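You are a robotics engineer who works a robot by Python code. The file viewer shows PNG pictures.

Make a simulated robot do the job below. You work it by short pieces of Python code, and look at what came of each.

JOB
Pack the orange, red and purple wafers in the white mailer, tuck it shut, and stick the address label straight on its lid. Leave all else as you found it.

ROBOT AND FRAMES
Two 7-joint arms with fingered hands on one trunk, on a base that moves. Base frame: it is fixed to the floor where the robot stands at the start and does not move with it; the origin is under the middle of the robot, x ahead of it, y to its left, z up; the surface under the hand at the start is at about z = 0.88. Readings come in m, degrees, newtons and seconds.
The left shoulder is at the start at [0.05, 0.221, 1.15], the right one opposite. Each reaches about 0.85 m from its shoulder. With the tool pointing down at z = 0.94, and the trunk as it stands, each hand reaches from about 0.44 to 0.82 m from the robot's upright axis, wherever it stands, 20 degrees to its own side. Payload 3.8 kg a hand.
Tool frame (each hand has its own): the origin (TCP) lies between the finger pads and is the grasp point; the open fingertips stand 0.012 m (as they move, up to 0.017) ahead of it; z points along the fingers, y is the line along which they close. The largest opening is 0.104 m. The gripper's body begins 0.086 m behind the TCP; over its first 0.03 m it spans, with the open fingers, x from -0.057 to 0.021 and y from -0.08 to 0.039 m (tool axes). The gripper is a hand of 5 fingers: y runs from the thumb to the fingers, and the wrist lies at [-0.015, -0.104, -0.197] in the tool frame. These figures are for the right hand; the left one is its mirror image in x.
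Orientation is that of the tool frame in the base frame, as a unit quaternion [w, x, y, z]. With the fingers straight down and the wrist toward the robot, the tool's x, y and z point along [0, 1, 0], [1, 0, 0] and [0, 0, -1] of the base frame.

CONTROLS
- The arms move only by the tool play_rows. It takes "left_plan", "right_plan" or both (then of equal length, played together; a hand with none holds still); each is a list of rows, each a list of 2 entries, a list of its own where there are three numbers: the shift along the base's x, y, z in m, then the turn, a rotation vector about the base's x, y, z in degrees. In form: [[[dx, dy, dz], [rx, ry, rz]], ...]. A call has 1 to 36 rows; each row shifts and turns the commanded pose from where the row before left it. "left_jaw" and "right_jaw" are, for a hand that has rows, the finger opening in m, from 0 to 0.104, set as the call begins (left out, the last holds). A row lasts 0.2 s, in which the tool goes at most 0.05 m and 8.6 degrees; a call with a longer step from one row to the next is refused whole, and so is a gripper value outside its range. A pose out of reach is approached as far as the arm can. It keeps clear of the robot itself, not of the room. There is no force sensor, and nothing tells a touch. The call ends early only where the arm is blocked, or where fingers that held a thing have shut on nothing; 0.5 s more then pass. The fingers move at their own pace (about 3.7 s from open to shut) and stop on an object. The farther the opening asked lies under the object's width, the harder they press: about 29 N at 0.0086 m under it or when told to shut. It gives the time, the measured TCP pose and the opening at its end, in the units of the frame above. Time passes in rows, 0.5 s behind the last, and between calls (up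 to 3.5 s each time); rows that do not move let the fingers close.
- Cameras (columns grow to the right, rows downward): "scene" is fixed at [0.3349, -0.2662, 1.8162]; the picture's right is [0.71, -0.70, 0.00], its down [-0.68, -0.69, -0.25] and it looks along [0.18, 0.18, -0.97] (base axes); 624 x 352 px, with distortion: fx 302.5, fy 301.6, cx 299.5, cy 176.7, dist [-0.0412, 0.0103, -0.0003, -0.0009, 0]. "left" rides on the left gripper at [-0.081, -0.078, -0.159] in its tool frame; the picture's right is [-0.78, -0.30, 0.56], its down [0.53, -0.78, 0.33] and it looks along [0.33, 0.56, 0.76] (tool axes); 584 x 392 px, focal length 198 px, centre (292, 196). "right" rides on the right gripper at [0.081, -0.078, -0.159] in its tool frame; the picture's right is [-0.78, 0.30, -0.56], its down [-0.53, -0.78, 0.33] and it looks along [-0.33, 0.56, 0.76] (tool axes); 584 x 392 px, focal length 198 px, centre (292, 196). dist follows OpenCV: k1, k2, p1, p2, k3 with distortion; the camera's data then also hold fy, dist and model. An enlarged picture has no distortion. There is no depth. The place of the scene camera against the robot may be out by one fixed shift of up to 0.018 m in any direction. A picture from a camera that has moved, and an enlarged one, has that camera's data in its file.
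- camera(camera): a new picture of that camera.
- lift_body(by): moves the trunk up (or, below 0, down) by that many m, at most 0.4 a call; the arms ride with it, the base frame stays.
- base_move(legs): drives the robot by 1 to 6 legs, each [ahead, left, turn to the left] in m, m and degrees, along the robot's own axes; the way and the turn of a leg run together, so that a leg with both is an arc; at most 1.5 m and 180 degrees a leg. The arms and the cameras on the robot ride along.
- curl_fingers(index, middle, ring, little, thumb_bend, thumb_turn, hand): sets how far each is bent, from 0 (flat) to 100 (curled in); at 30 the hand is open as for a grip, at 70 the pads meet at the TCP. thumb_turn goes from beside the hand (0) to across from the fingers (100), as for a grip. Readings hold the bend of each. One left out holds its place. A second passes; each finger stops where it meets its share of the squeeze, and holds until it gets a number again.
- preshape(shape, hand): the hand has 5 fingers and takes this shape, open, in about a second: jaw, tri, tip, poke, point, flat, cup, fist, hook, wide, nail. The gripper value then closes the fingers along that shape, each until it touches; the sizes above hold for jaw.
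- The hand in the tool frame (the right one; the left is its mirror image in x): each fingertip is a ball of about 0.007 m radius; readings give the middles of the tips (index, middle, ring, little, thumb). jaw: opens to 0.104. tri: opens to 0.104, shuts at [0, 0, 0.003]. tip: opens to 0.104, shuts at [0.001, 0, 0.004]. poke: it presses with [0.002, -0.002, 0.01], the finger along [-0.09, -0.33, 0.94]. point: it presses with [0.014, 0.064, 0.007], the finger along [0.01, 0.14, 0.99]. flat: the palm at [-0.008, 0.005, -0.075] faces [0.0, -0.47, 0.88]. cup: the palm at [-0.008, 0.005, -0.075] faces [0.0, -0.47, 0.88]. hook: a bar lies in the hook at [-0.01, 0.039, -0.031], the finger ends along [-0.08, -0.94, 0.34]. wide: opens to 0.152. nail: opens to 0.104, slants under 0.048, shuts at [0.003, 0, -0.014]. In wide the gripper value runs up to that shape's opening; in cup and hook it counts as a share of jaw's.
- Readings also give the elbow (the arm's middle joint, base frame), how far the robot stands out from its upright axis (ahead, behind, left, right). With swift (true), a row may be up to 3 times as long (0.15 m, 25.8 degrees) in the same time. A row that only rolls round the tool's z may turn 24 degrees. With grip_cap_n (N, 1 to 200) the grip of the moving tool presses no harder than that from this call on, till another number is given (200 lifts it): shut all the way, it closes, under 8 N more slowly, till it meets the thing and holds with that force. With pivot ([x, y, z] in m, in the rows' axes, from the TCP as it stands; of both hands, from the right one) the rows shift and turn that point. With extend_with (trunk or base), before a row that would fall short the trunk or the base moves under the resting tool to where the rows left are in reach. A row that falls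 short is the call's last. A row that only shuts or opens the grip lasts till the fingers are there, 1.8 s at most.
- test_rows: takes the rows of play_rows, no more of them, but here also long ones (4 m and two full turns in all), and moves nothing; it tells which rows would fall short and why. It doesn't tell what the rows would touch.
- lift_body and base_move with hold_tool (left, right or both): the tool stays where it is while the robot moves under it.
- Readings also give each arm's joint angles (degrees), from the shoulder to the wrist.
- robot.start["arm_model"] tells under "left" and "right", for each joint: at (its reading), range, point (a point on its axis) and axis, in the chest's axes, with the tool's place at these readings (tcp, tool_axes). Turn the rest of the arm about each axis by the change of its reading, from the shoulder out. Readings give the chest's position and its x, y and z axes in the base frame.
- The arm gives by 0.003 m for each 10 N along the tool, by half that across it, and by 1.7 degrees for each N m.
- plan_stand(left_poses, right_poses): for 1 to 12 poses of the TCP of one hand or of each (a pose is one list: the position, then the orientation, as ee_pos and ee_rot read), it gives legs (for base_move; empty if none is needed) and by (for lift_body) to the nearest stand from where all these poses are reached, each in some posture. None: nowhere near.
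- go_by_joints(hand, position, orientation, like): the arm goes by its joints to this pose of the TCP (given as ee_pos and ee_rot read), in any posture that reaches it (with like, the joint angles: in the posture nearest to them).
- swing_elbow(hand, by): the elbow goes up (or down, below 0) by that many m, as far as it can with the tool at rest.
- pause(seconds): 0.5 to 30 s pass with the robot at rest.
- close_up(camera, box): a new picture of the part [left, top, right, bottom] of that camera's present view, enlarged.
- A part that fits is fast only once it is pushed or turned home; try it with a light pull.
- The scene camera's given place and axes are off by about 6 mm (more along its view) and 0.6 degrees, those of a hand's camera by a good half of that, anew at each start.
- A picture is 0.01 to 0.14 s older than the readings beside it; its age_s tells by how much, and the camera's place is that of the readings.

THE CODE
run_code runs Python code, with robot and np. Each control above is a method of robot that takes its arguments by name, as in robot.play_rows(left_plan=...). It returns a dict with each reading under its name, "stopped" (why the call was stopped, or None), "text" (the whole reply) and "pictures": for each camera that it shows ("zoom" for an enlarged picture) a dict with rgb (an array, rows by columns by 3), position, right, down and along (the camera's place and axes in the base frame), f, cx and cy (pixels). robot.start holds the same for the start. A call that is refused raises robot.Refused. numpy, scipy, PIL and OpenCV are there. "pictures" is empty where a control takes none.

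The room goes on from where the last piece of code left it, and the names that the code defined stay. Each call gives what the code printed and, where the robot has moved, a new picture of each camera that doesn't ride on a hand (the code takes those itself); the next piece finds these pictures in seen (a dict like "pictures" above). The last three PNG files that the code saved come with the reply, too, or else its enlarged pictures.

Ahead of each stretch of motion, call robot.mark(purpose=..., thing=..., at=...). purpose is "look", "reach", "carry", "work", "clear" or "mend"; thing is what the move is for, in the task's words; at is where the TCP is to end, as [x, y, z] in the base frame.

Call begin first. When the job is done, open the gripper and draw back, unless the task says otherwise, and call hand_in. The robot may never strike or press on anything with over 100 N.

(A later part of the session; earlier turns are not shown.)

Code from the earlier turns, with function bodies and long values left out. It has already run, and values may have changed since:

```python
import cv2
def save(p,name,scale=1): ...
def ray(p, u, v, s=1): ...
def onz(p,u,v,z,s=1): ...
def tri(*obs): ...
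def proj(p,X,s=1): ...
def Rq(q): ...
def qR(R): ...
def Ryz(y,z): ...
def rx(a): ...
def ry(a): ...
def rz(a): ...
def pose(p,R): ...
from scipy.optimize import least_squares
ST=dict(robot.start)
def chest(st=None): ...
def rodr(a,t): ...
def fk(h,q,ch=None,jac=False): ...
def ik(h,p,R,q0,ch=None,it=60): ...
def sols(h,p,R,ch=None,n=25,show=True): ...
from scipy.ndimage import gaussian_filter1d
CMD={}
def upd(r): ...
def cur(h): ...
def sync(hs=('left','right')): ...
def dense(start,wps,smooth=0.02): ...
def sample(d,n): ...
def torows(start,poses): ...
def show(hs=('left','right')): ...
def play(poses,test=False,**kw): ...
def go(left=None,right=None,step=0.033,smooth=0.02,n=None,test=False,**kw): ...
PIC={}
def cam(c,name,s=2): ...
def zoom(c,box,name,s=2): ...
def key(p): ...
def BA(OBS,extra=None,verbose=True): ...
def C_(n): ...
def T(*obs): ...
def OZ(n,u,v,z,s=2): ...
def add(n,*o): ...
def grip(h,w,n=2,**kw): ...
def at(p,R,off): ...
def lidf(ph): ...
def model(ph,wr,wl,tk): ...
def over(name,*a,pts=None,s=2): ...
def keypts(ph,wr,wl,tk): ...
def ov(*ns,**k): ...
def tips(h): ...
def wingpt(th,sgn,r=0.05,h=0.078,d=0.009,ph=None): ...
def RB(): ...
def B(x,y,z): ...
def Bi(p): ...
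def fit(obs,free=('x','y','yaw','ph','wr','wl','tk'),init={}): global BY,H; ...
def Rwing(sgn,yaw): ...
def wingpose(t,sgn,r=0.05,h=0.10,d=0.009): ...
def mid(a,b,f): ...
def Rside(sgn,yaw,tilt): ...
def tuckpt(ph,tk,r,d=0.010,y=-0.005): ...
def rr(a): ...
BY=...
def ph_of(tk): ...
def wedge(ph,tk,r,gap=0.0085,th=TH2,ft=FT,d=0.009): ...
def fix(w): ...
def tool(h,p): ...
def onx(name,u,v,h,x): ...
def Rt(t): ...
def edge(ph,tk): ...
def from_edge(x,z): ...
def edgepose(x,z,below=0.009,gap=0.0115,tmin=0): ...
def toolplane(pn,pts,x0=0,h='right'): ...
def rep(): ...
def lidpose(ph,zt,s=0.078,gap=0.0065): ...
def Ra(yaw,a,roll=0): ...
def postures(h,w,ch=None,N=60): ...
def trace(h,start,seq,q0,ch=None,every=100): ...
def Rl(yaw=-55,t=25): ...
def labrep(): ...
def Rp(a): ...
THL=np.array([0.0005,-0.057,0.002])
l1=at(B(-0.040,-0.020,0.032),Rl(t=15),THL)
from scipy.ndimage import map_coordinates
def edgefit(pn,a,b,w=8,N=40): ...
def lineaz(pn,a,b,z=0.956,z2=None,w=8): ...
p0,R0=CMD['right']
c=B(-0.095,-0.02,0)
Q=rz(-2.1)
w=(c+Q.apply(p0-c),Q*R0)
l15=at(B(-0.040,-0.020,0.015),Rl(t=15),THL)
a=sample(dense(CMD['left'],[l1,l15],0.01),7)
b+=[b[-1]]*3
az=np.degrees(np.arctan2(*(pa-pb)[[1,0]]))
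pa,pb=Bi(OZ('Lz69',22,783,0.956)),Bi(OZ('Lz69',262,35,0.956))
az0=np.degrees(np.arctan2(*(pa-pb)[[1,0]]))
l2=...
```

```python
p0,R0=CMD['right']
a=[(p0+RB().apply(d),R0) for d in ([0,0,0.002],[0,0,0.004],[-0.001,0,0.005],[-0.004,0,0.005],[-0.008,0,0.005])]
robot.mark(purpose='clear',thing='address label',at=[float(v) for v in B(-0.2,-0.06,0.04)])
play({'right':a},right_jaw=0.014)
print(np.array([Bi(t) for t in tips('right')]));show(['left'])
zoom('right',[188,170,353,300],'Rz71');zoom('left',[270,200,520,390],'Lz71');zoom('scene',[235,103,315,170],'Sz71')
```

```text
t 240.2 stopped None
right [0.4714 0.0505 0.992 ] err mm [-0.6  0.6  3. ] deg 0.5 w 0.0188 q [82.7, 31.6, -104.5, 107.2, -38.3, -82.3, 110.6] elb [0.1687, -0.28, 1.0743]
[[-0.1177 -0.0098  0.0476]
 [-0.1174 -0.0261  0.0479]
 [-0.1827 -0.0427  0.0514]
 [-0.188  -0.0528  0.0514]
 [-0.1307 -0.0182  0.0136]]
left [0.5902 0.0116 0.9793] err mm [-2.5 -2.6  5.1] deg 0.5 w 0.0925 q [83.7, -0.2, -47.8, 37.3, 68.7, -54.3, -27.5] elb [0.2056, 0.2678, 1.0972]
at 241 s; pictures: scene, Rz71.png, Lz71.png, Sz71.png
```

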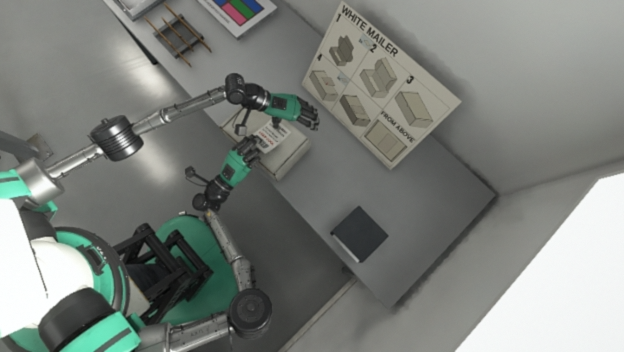

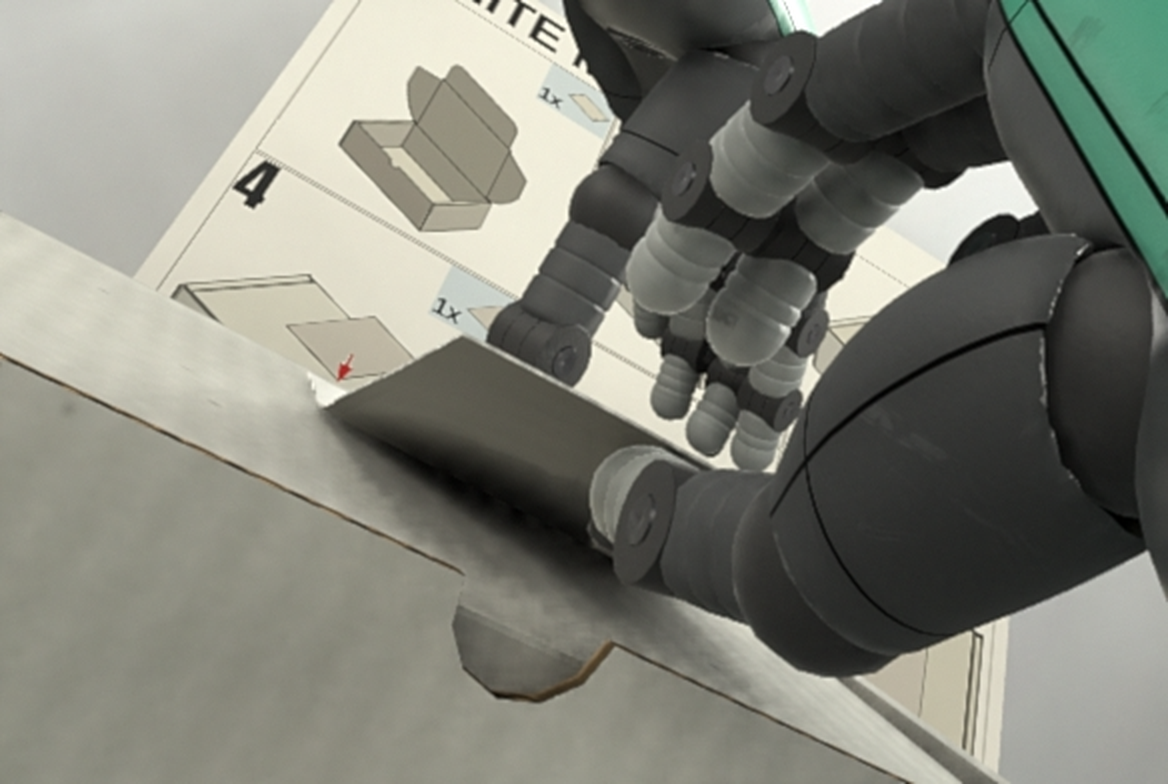

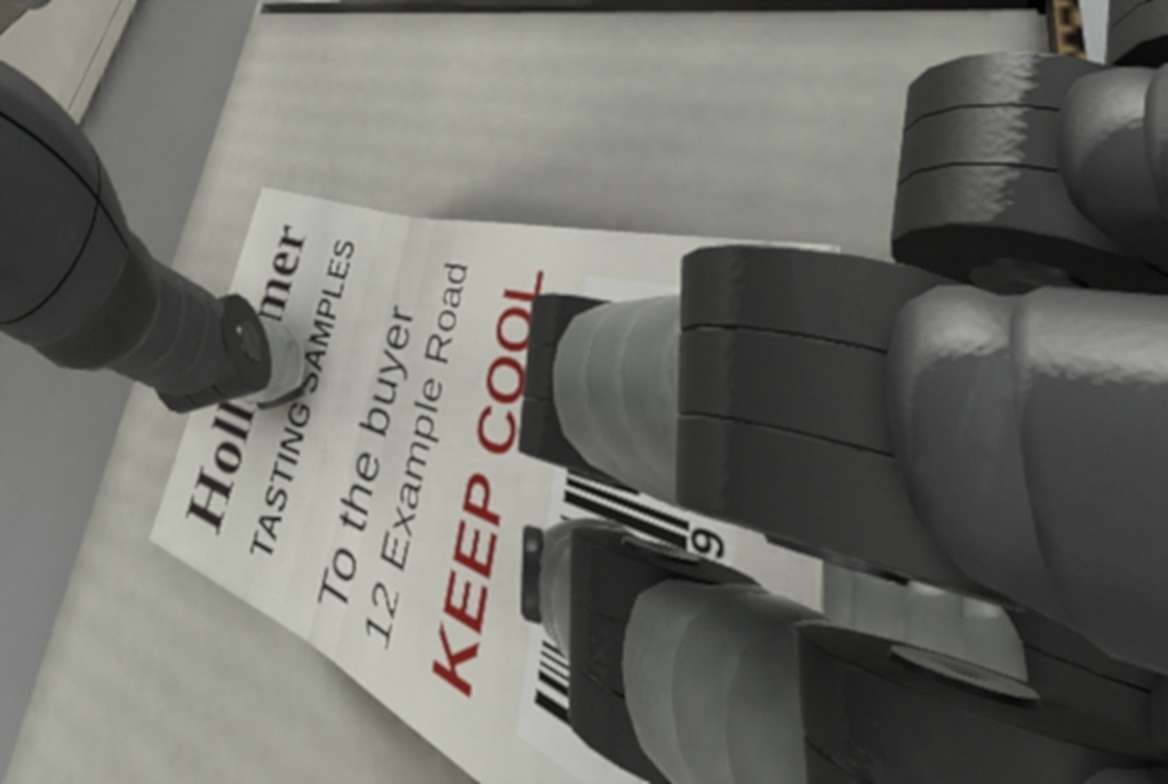

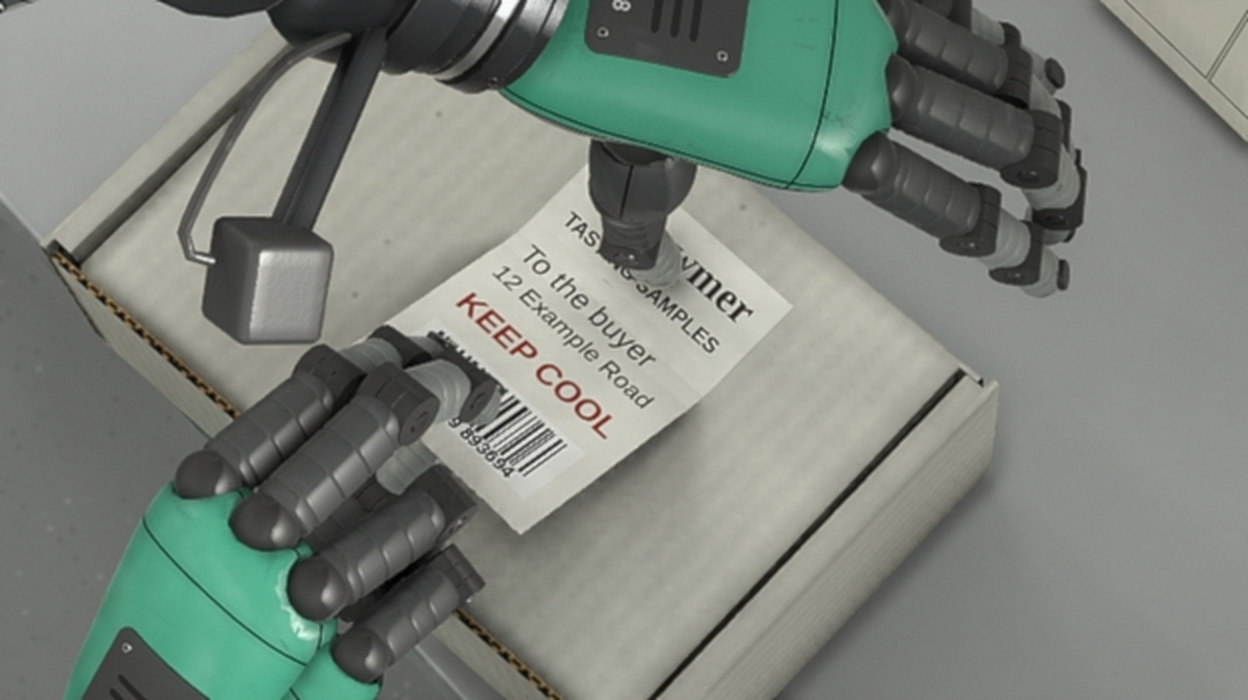

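```python
zoom('scene',[235,103,315,170],'Sz72');zoom('right',[245,220,325,290],'Rz72');zoom('left',[295,265,355,315],'Lz72')
print(ST['left_fingertips'],ST['left_bend'],ST['right_fingertips'],ST['right_bend'])
g=lambda n:PIC[n]['rgb'].astype(np.float32).mean(2)
for a_,b_ in (('Sz69','Sz70'),('Sz70','Sz71'),('Sz71','Sz72')):
    print(a_,b_,cv2.phaseCorrelate(g(a_)[160:240,450:530],g(b_)[160:240,450:530],cv2.createHanningWindow((80,80),cv2.CV_32F)))
```

```text
[[-0.0058, 0.0585, 0.0023], [0.0105, 0.0586, 0.0034], [0.0278, 0.06, 0.0006], [0.0436, 0.0572, -0.0185], [-0.0029, -0.0574, 0.0023]] [32.0, 30.0, 30.0, 30.0, 37.0, 97.0] [[0.009, 0.0136, 0.003], [-0.0073, 0.0143, 0.0035], [-0.0255, -0.0063, -0.0581], [-0.0358, -0.0081, -0.0628], [-0.0001, -0.0226, 0.0037]] [65.0, 65.0, 97.0, 97.0, 60.0, 100.0]
Sz69 Sz70 ((-0.10389557894986012, 0.012904679384398321), 0.9158452337980271)
Sz70 Sz71 ((-4.055786580371787, 10.641001922375253), 0.5936273020505906)
Sz71 Sz72 ((0.25463151801039174, -0.7101983775751535), 0.7542009136080742)
at 244 s; pictures: Sz72.png, Rz72.png, Lz72.png
```

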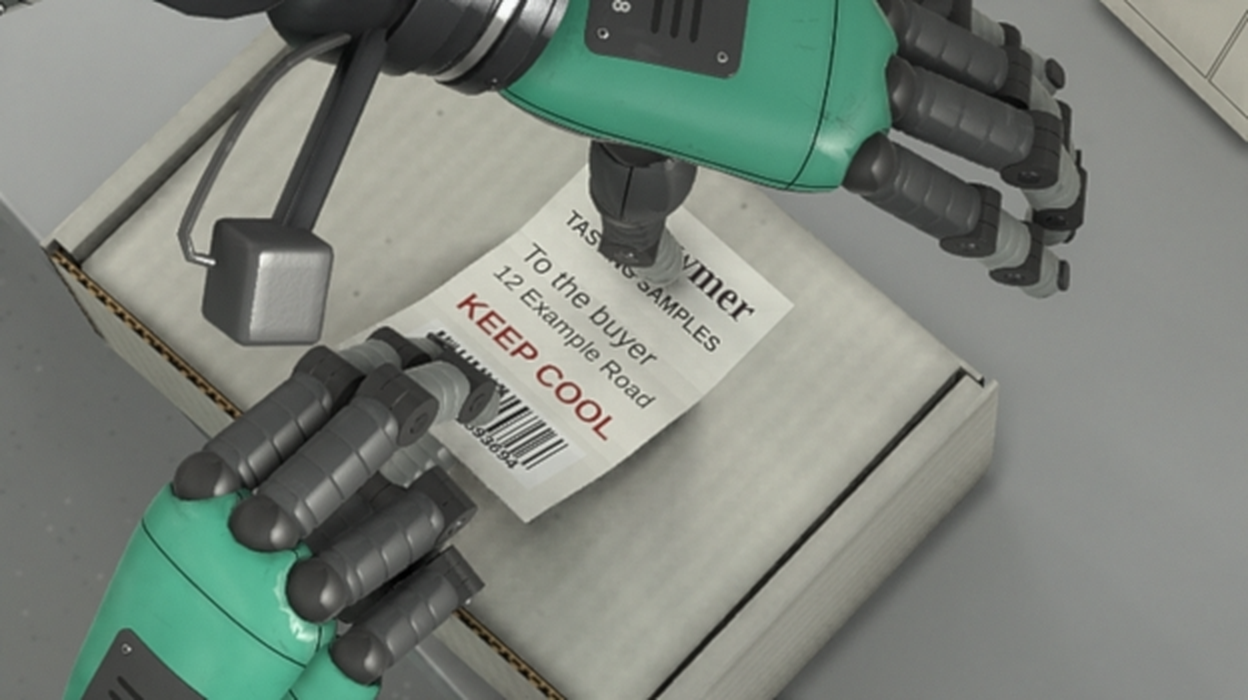

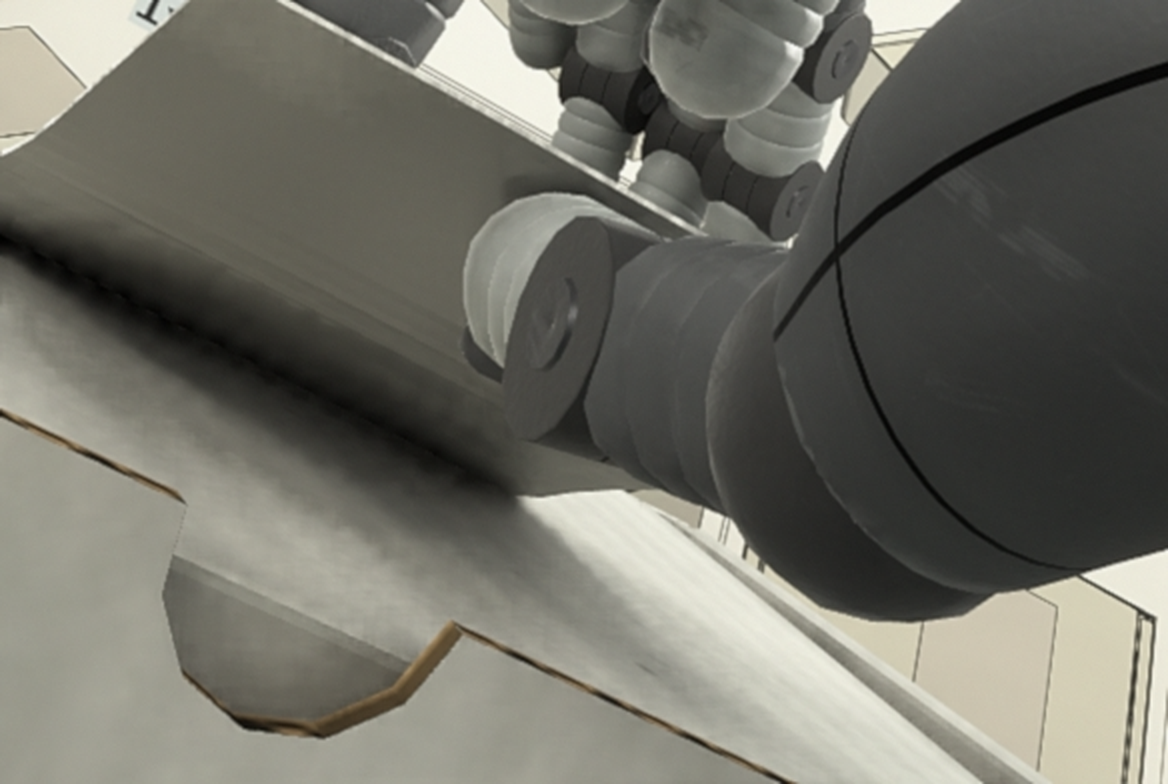

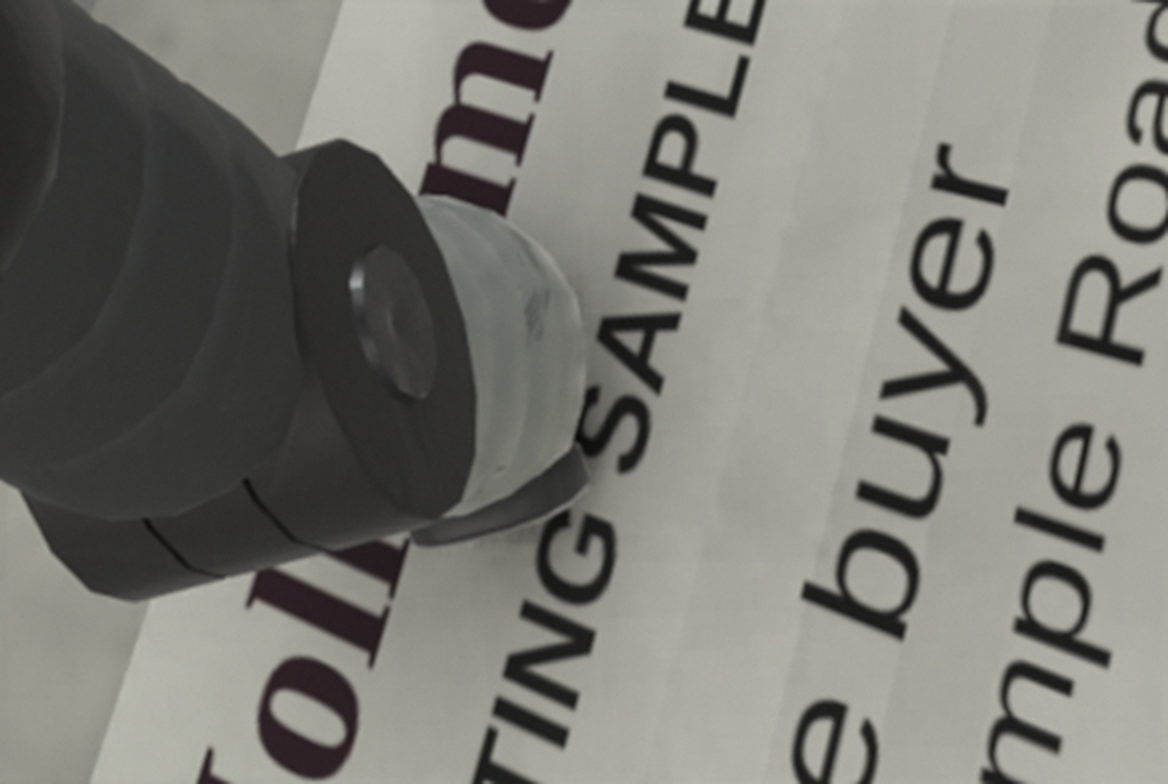

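```python
p0,R0=CMD['right']
go(right=[(p0+RB().apply([-0.014,0,0]),R0)],n=4)
print(np.array([Bi(t) for t in tips('right')]));show(['left'])
zoom('right',[188,170,353,300],'Rz73');zoom('left',[270,200,520,390],'Lz73');zoom('scene',[235,103,315,170],'Sz73')
print(cv2.phaseCorrelate(g('Sz72')[160:240,450:530],g('Sz73')[160:240,450:530],cv2.createHanningWindow((80,80),cv2.CV_32F)))
```

```text
t 248.1 stopped None
right [0.4573 0.0479 0.9916] err mm [-0.8 -0.8  2.6] deg 0.2 w 0.0135 q [81.9, 32.8, -104.6, 110.1, -39.2, -84.0, 109.5] elb [0.1662, -0.288, 1.0694]
[[-0.1319 -0.0112  0.0472]
 [-0.1317 -0.0275  0.0475]
 [-0.1947 -0.0433  0.0494]
 [-0.202  -0.0544  0.0507]
 [-0.1428 -0.0195  0.02  ]]
left [0.5887 0.0111 0.9786] err mm [-4.  -3.1  4.4] deg 0.5 w 0.0904 q [83.6, -0.2, -47.9, 37.5, 68.7, -54.2, -27.2] elb [0.2085, 0.2681, 1.0977]
((0.03621315575121287, -0.30260832798639825), 1.025400210916996)
at 249 s; pictures: scene, Rz73.png, Lz73.png, Sz73.png
```

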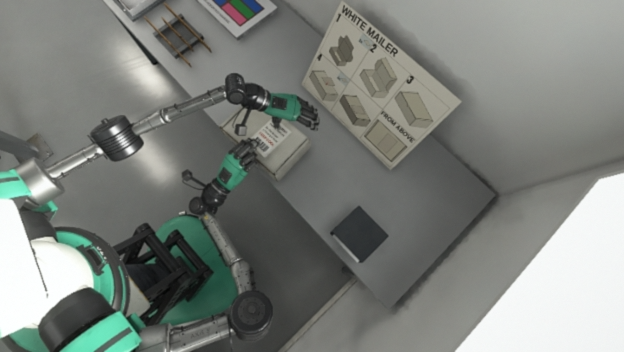

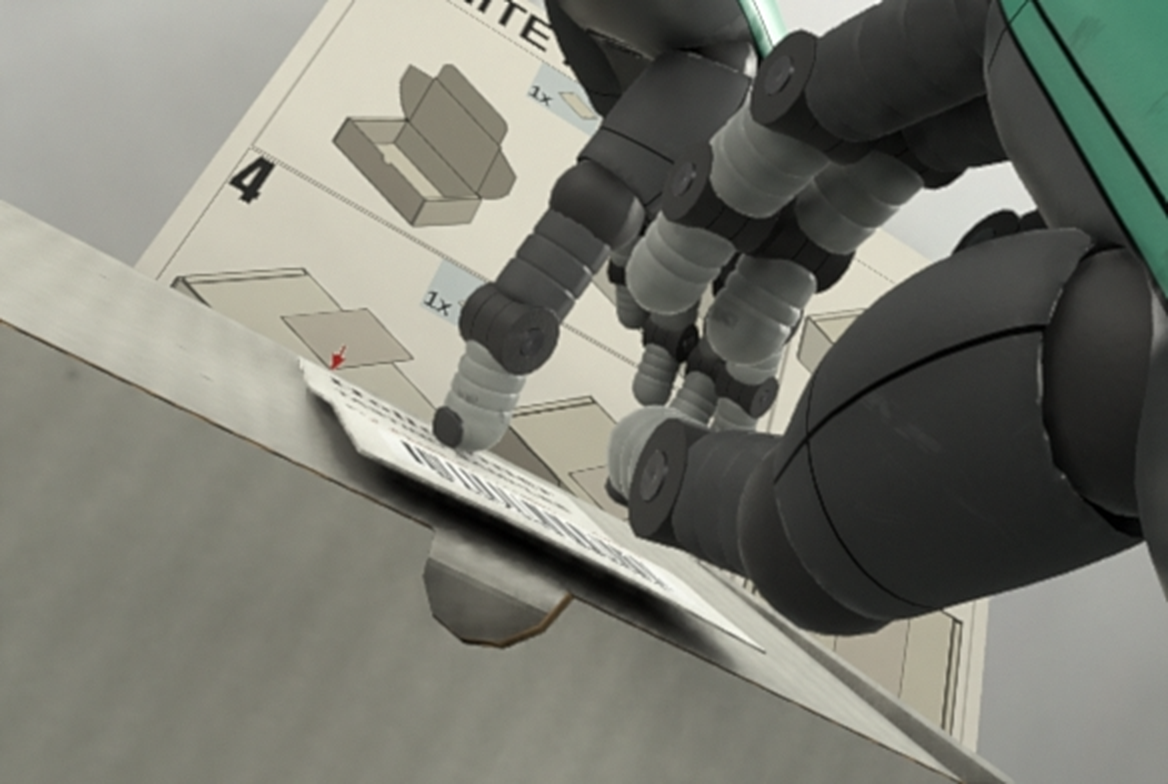

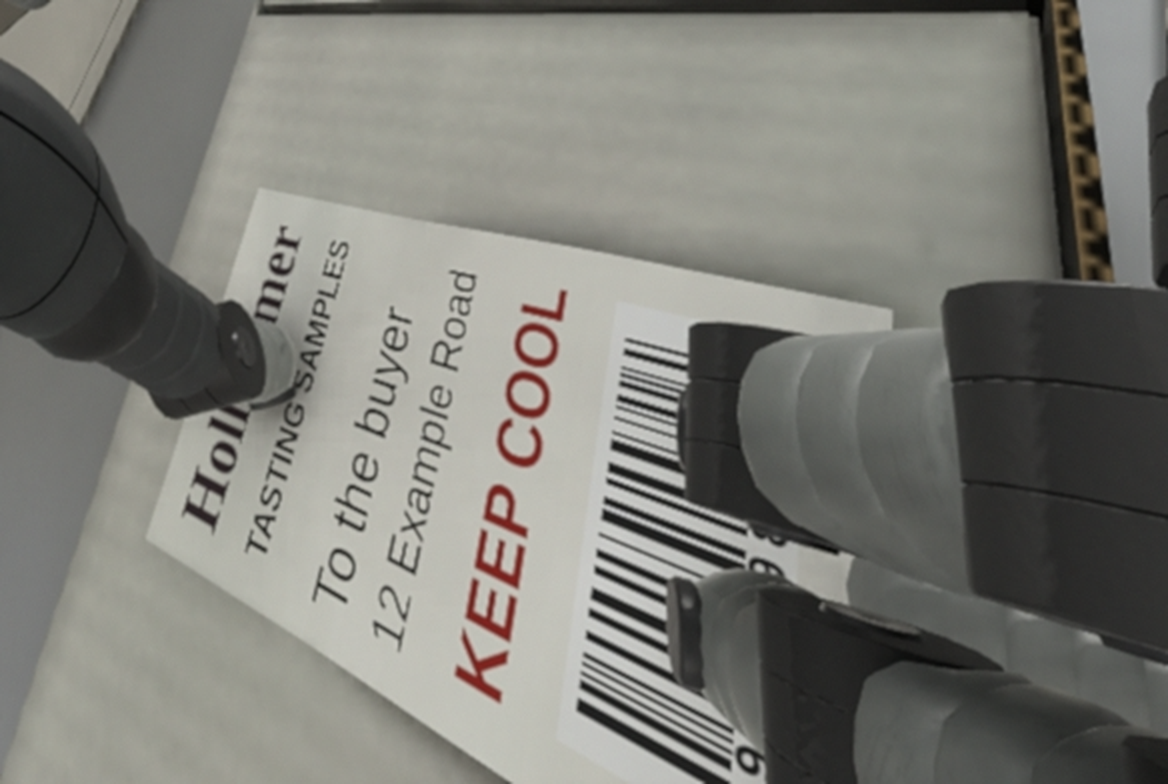

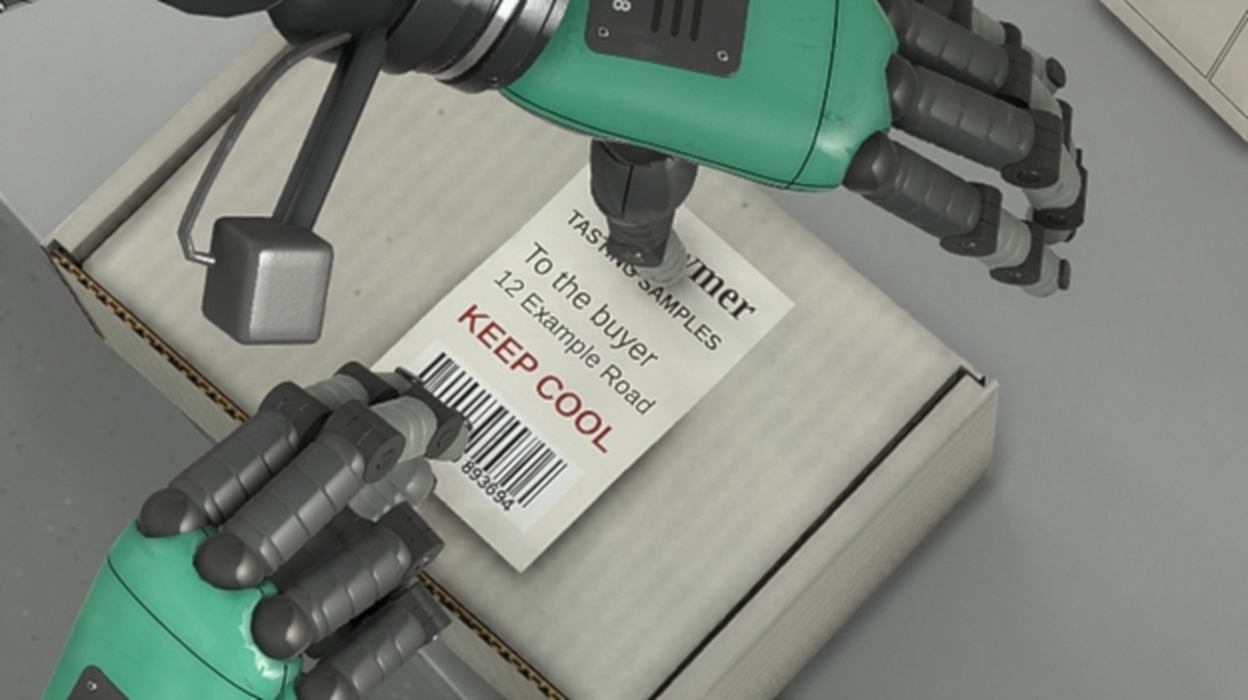

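```python
fit([('FLt','Sz73',41,245),('BRt','Sz73',999,383),('FLt','Sz72',41,245),('BRt','Sz72',999,383)],free=('x','y','yaw'))
lineaz('Sz73',(760,190),(960,358));lineaz('Sz73',(957,370),(652,697),w=4)
BYs=BY
LCn=[Bi(OZ('Sz73',u,v,z)) for u,v,z in [(796,303,0.956),(522,573,0.957)]];print(LCn)
lineaz('Sz73',(684,205),(796,303));lineaz('Sz73',(796,303),(522,573),0.956,0.957)
yl=np.mean([q[1] for q in LCn])+0.038;xl=np.mean([q[0] for q in LCn]);print(xl,yl)
eL=np.array([-0.002,-0.0015,0.0005])
def lt(x,y,z,t=8): w=at(B(x,y,z),Rl(t=t),THL);return (w[0]-eL,w[1])
wB=fix((B(-0.20,-0.05,0.03),Ra(BY,22)))
robot.mark(purpose='work',thing='address label',at=[float(v) for v in lt(xl,yl,0)[0]])
up_=(CMD['left'][0]+[0,0,0.014],CMD['left'][1])
a=sample(dense(CMD['left'],[up_,lt(xl+0.015,yl,0.024),lt(xl,yl,0.016)],0.004),7)
b=sample(dense(CMD['right'],[(CMD['right'][0]+RB().apply([-0.03,-0.005,0]),CMD['right'][1]),wB],0.01),6);b+=[b[-1]]
play({'left':a,'right':b})
zoom('right',[188,170,333,280],'Rz74a')
play({'left':sample(dense(CMD['left'],[lt(xl,yl,-0.0015)],0),5)})
print(np.array([Bi(t) for t in tips('left')]),ST['left_fingertips'])
zoom('right',[188,170,333,280],'Rz74');zoom('scene',[235,103,315,170],'Sz74')
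```

```text
{'x': 590.7, 'y': 78.1, 'z': 956.0, 'roll': 0.0, 'pitch': 0.0, 'yaw': 4.6, 'ph': 90.0, 'wr': 88.0, 'wl': 88.0, 'tk': 90.0} [1.4 1.1 1.4 1.1]
Sz73 [-0.0014 -0.027   0.    ] [-0.0018 -0.1064  0.    ] az 89.65 res 0.29
Sz73 [-0.0055 -0.1079  0.    ] [-0.1371 -0.108   0.    ] az 0.06 res 0.08
[array([-0.0209, -0.0591,  0.    ]), array([-0.1348, -0.0562,  0.001 ])]
Sz73 [-0.0198 -0.0134  0.    ] [-0.0212 -0.0591  0.    ] az 88.16 res 0.06
Sz73 [-0.0209 -0.0594  0.    ] [-0.1348 -0.0556  0.001 ] az -1.89 res 0.3
-0.07784640519067507 -0.019610877192716904
t 252.1 stopped None
left [0.5514 0.0086 0.9827] err mm [-0.7 -1.7  1.3] deg 0.3 w 0.1005 q [83.0, 4.7, -53.9, 51.0, 66.2, -61.7, -14.7] elb [0.2088, 0.2907, 1.0926]
right [0.3948 0.0123 0.9872] err mm [-1.3 -0.3  3.2] deg 0.2 w 0.0135 q [82.1, 42.6, -110.2, 124.6, -44.4, -88.8, 108.5] elb [0.1405, -0.3268, 1.0769]
t 253.4 stopped None
left [0.5502 0.008  0.9687] err mm [-1.9 -2.3  4.8] deg 0.2 w 0.101 q [81.9, 4.4, -54.1, 50.6, 65.8, -60.9, -15.2] elb [0.2073, 0.2913, 1.0889]
[[-0.0172 -0.1176  0.0184]
 [-0.0037 -0.1085  0.0173]
 [ 0.011  -0.0993  0.0203]
 [ 0.0208 -0.0858  0.0389]
 [-0.0793 -0.0181  0.0025]] [[-0.0058, 0.0585, 0.0023], [0.0105, 0.0586, 0.0034], [0.0278, 0.06, 0.0006], [0.0436, 0.0572, -0.0185], [0.0007, -0.0597, 0.0021]]
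at 253 s; pictures: scene, Rz74a.png, Rz74.png, Sz74.png
```

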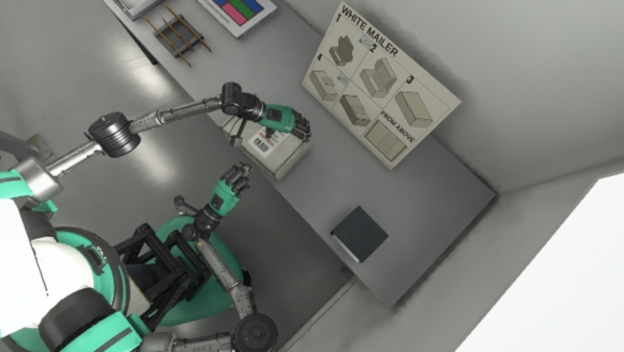

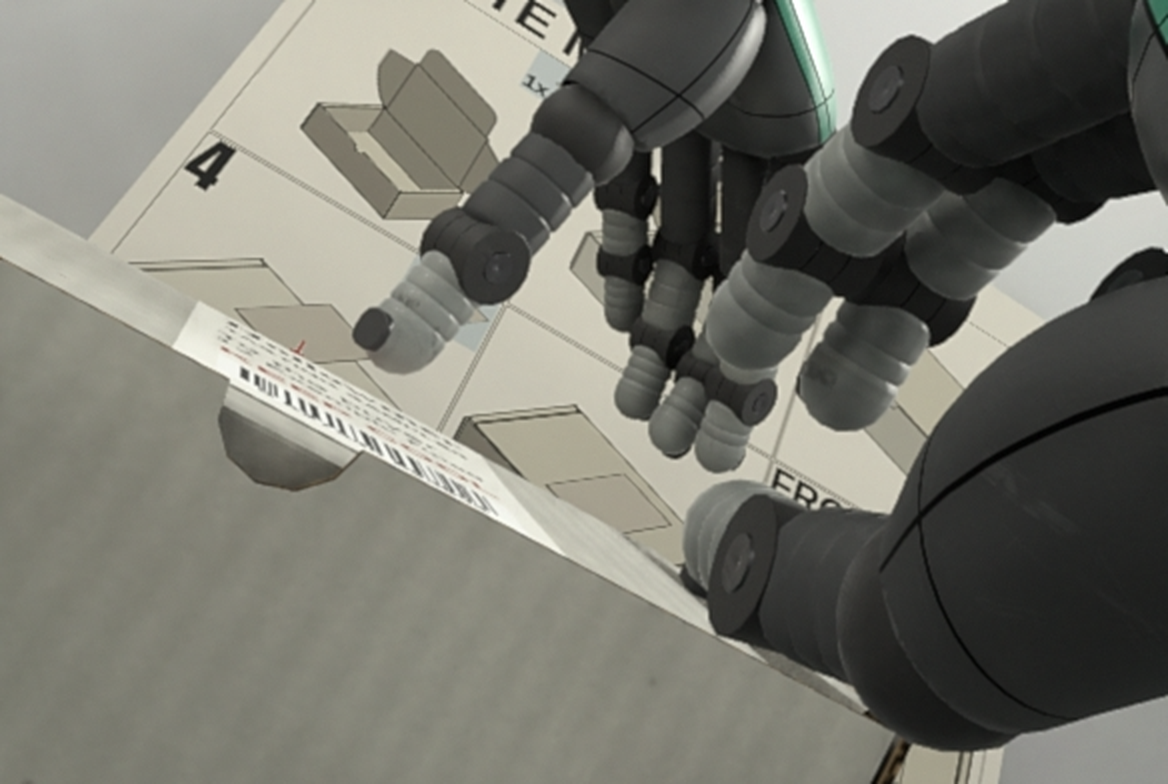

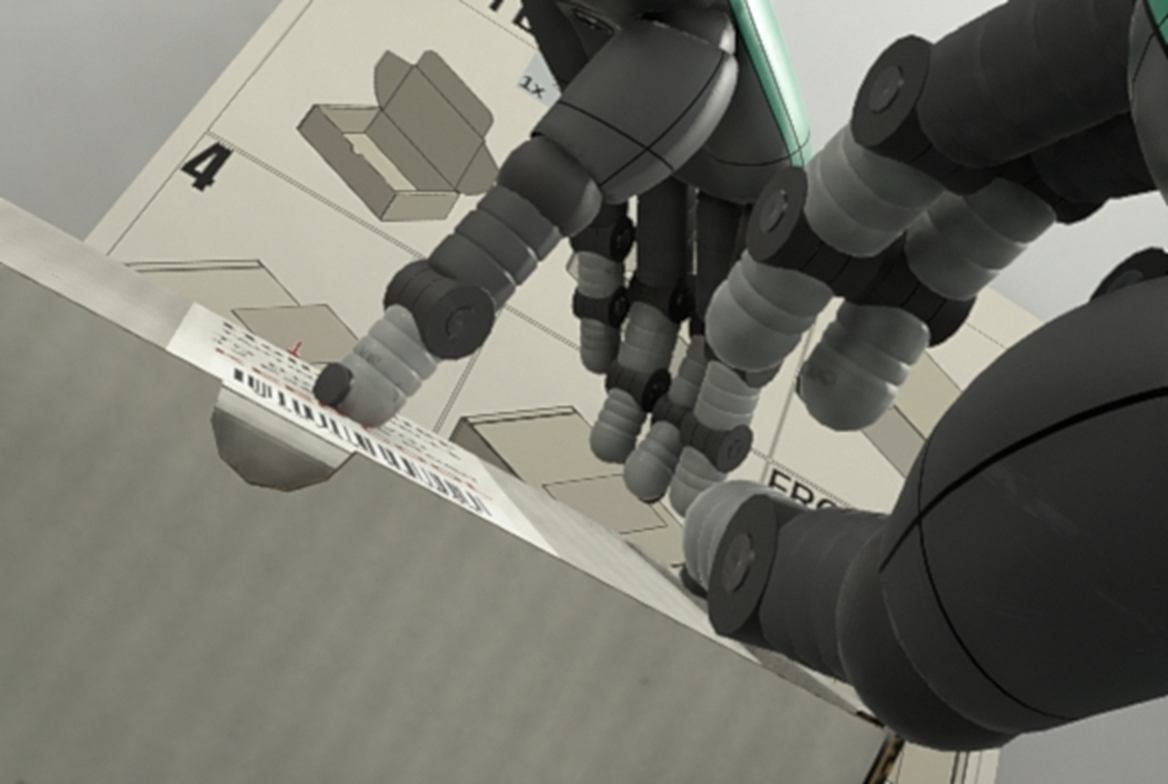

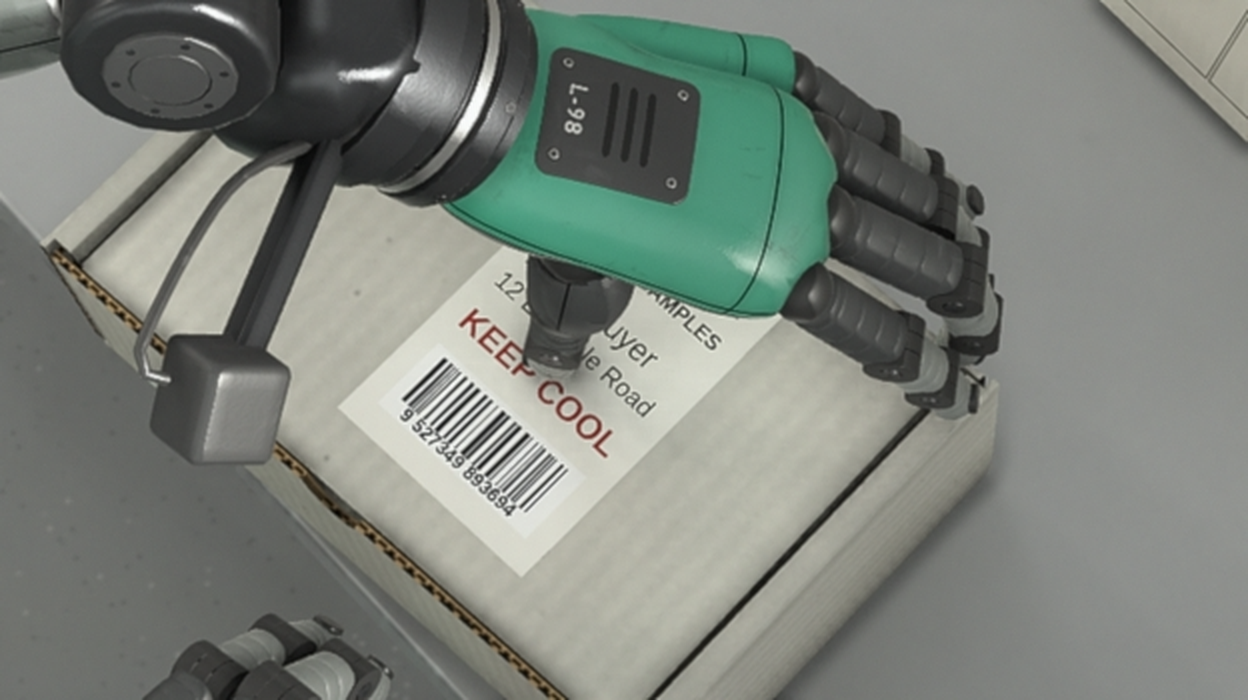

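```python
def dab(x,y,z,n=6):
    p0,R0=CMD['left'];q=Bi(p0+eL+R0.apply(THL))
    a=sample(dense(CMD['left'],[lt(q[0],q[1],0.018),lt(x,y,0.018),lt(x,y,0.009)],0.004),n)
    a+=sample(dense(a[-1],[lt(x,y,z)],0),3);a+=[a[-1]]*2
    robot.mark(purpose='work',thing='address label',at=[float(v) for v in a[-1][0]])
    play({'left':a});print('thumb',Bi(tips('left')[4]),'fingers z',[round(Bi(t)[2],3) for t in tips('left')[:3]])
dab(xl+0.038,yl,-0.0015)
zoom('right',[188,170,333,280],'Rz75a')
dab(xl-0.038,yl+0.012,-0.004,7)
zoom('right',[178,165,333,280],'Rz75');zoom('scene',[235,103,315,170],'Sz75')
```

```text
t 256.0 stopped None
left [0.5874 0.0114 0.9706] err mm [-2.6 -1.9  6.7] deg 0.8 w 0.101 q [93.1, -7.3, -60.5, 18.9, 81.9, -55.6, -32.7] elb [0.2061, 0.2294, 1.1402]
thumb [-0.0408 -0.0175  0.0052] fingers z [np.float64(0.02), np.float64(0.019), np.float64(0.022)]
t 258.7 stopped None
left [0.5119 0.0176 0.9673] err mm [-1.3 -1.6  5.9] deg 0.8 w 0.0931 q [86.8, 16.7, -71.7, 67.9, 76.0, -55.3, -2.5] elb [0.2024, 0.3483, 1.1045]
thumb [-0.118  -0.0053  0.0022] fingers z [np.float64(0.016), np.float64(0.015), np.float64(0.018)]
at 259 s; pictures: scene, Rz75a.png, Rz75.png, Sz75.png
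```

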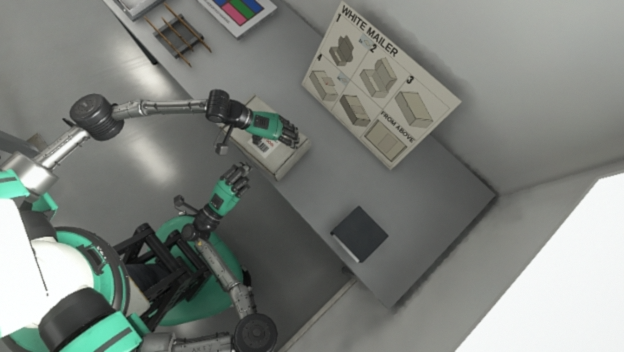

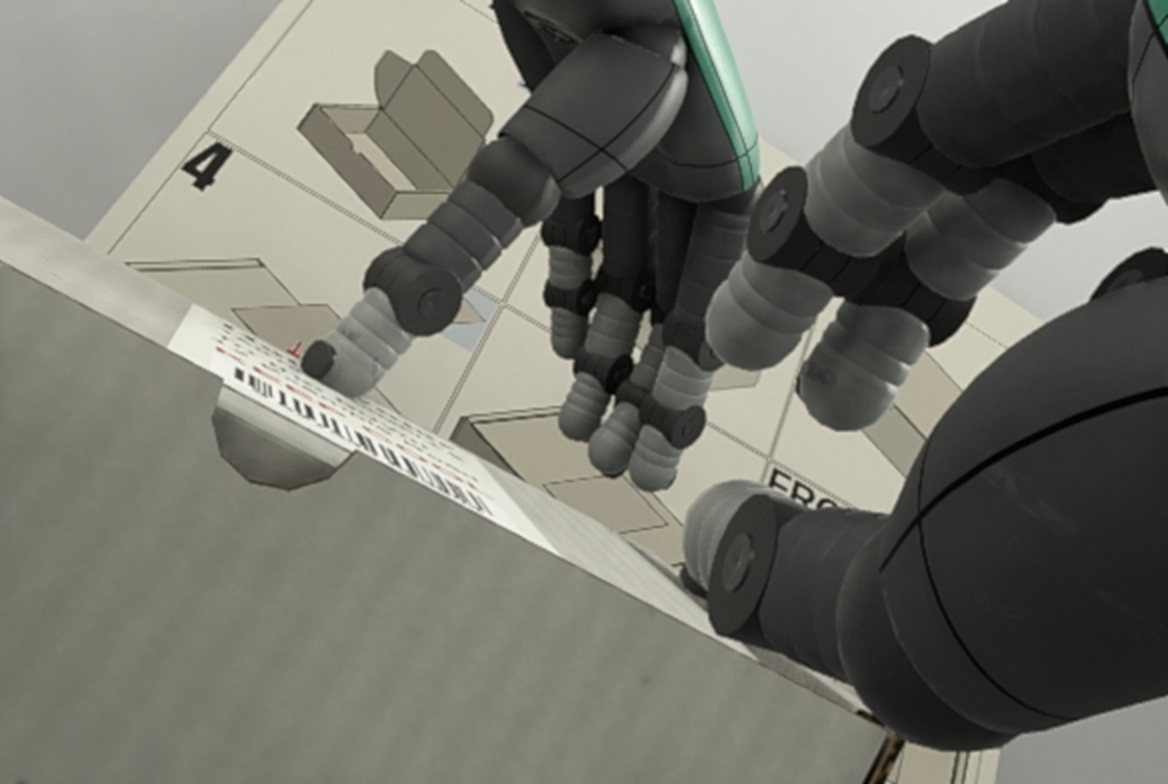

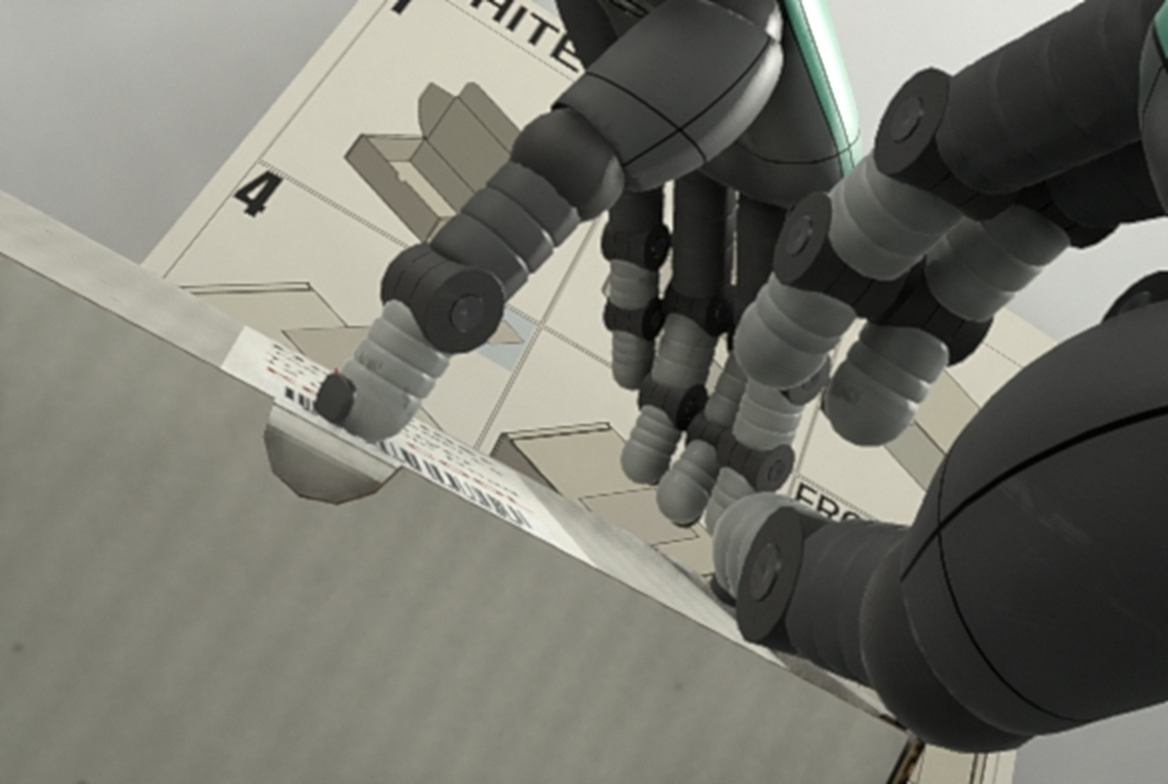

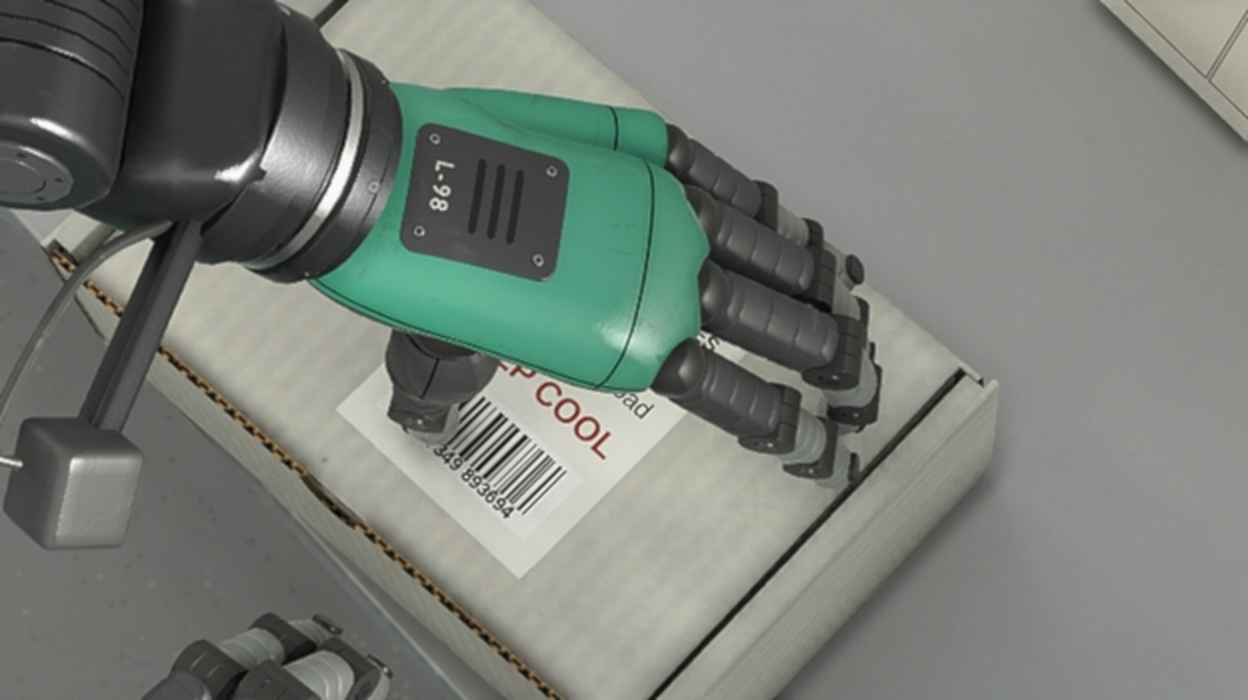

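```python
p0,R0=CMD['left']
a=[(p0+RB().apply(d),R0) for d in ([0,0,0.0025],[0.0005,0,0.0042],[0.003,0,0.0042],[0.006,0,0.0042],[0.009,0,0.0042],[0.011,0,0.0042])]
robot.mark(purpose='work',thing='address label',at=[float(v) for v in a[-1][0]])
play({'left':a});print('thumb',Bi(tips('left')[4]))
zoom('right',[178,165,333,280],'Rz76');zoom('left',[200,200,450,390],'Lz76');zoom('scene',[235,103,315,170],'Sz76')
W=cv2.createHanningWindow((80,80),cv2.CV_32F)
for nme,(v,u) in dict(BR=(160,450),label=(225,220),notch=(215,125),FL=(90,0)).items():
    print(nme,cv2.phaseCorrelate(g('Sz75')[v:v+80,u:u+80],g('Sz76')[v:v+80,u:u+80],W))
```

```text
t 261.2 stopped None
left [0.5216 0.0168 0.9702] err mm [-2.6 -3.3  4.6] deg 0.6 w 0.0925 q [87.1, 15.2, -71.1, 64.3, 76.9, -55.2, -4.9] elb [0.2049, 0.3437, 1.1032]
thumb [-0.1081 -0.0111  0.005 ]
BR ((-0.08551369272192488, -0.24028541726095654), 0.8739279210567474)
label ((0.023319954234708007, -0.0254917668759731), 0.9908464247733355)
notch ((-0.01343014143631649, 0.06386055218607112), 0.879692314863205)
FL ((0.1455946070020886, 0.2764427358093613), 0.4750203564763069)
at 262 s; pictures: scene, Rz76.png, Lz76.png, Sz76.png
```

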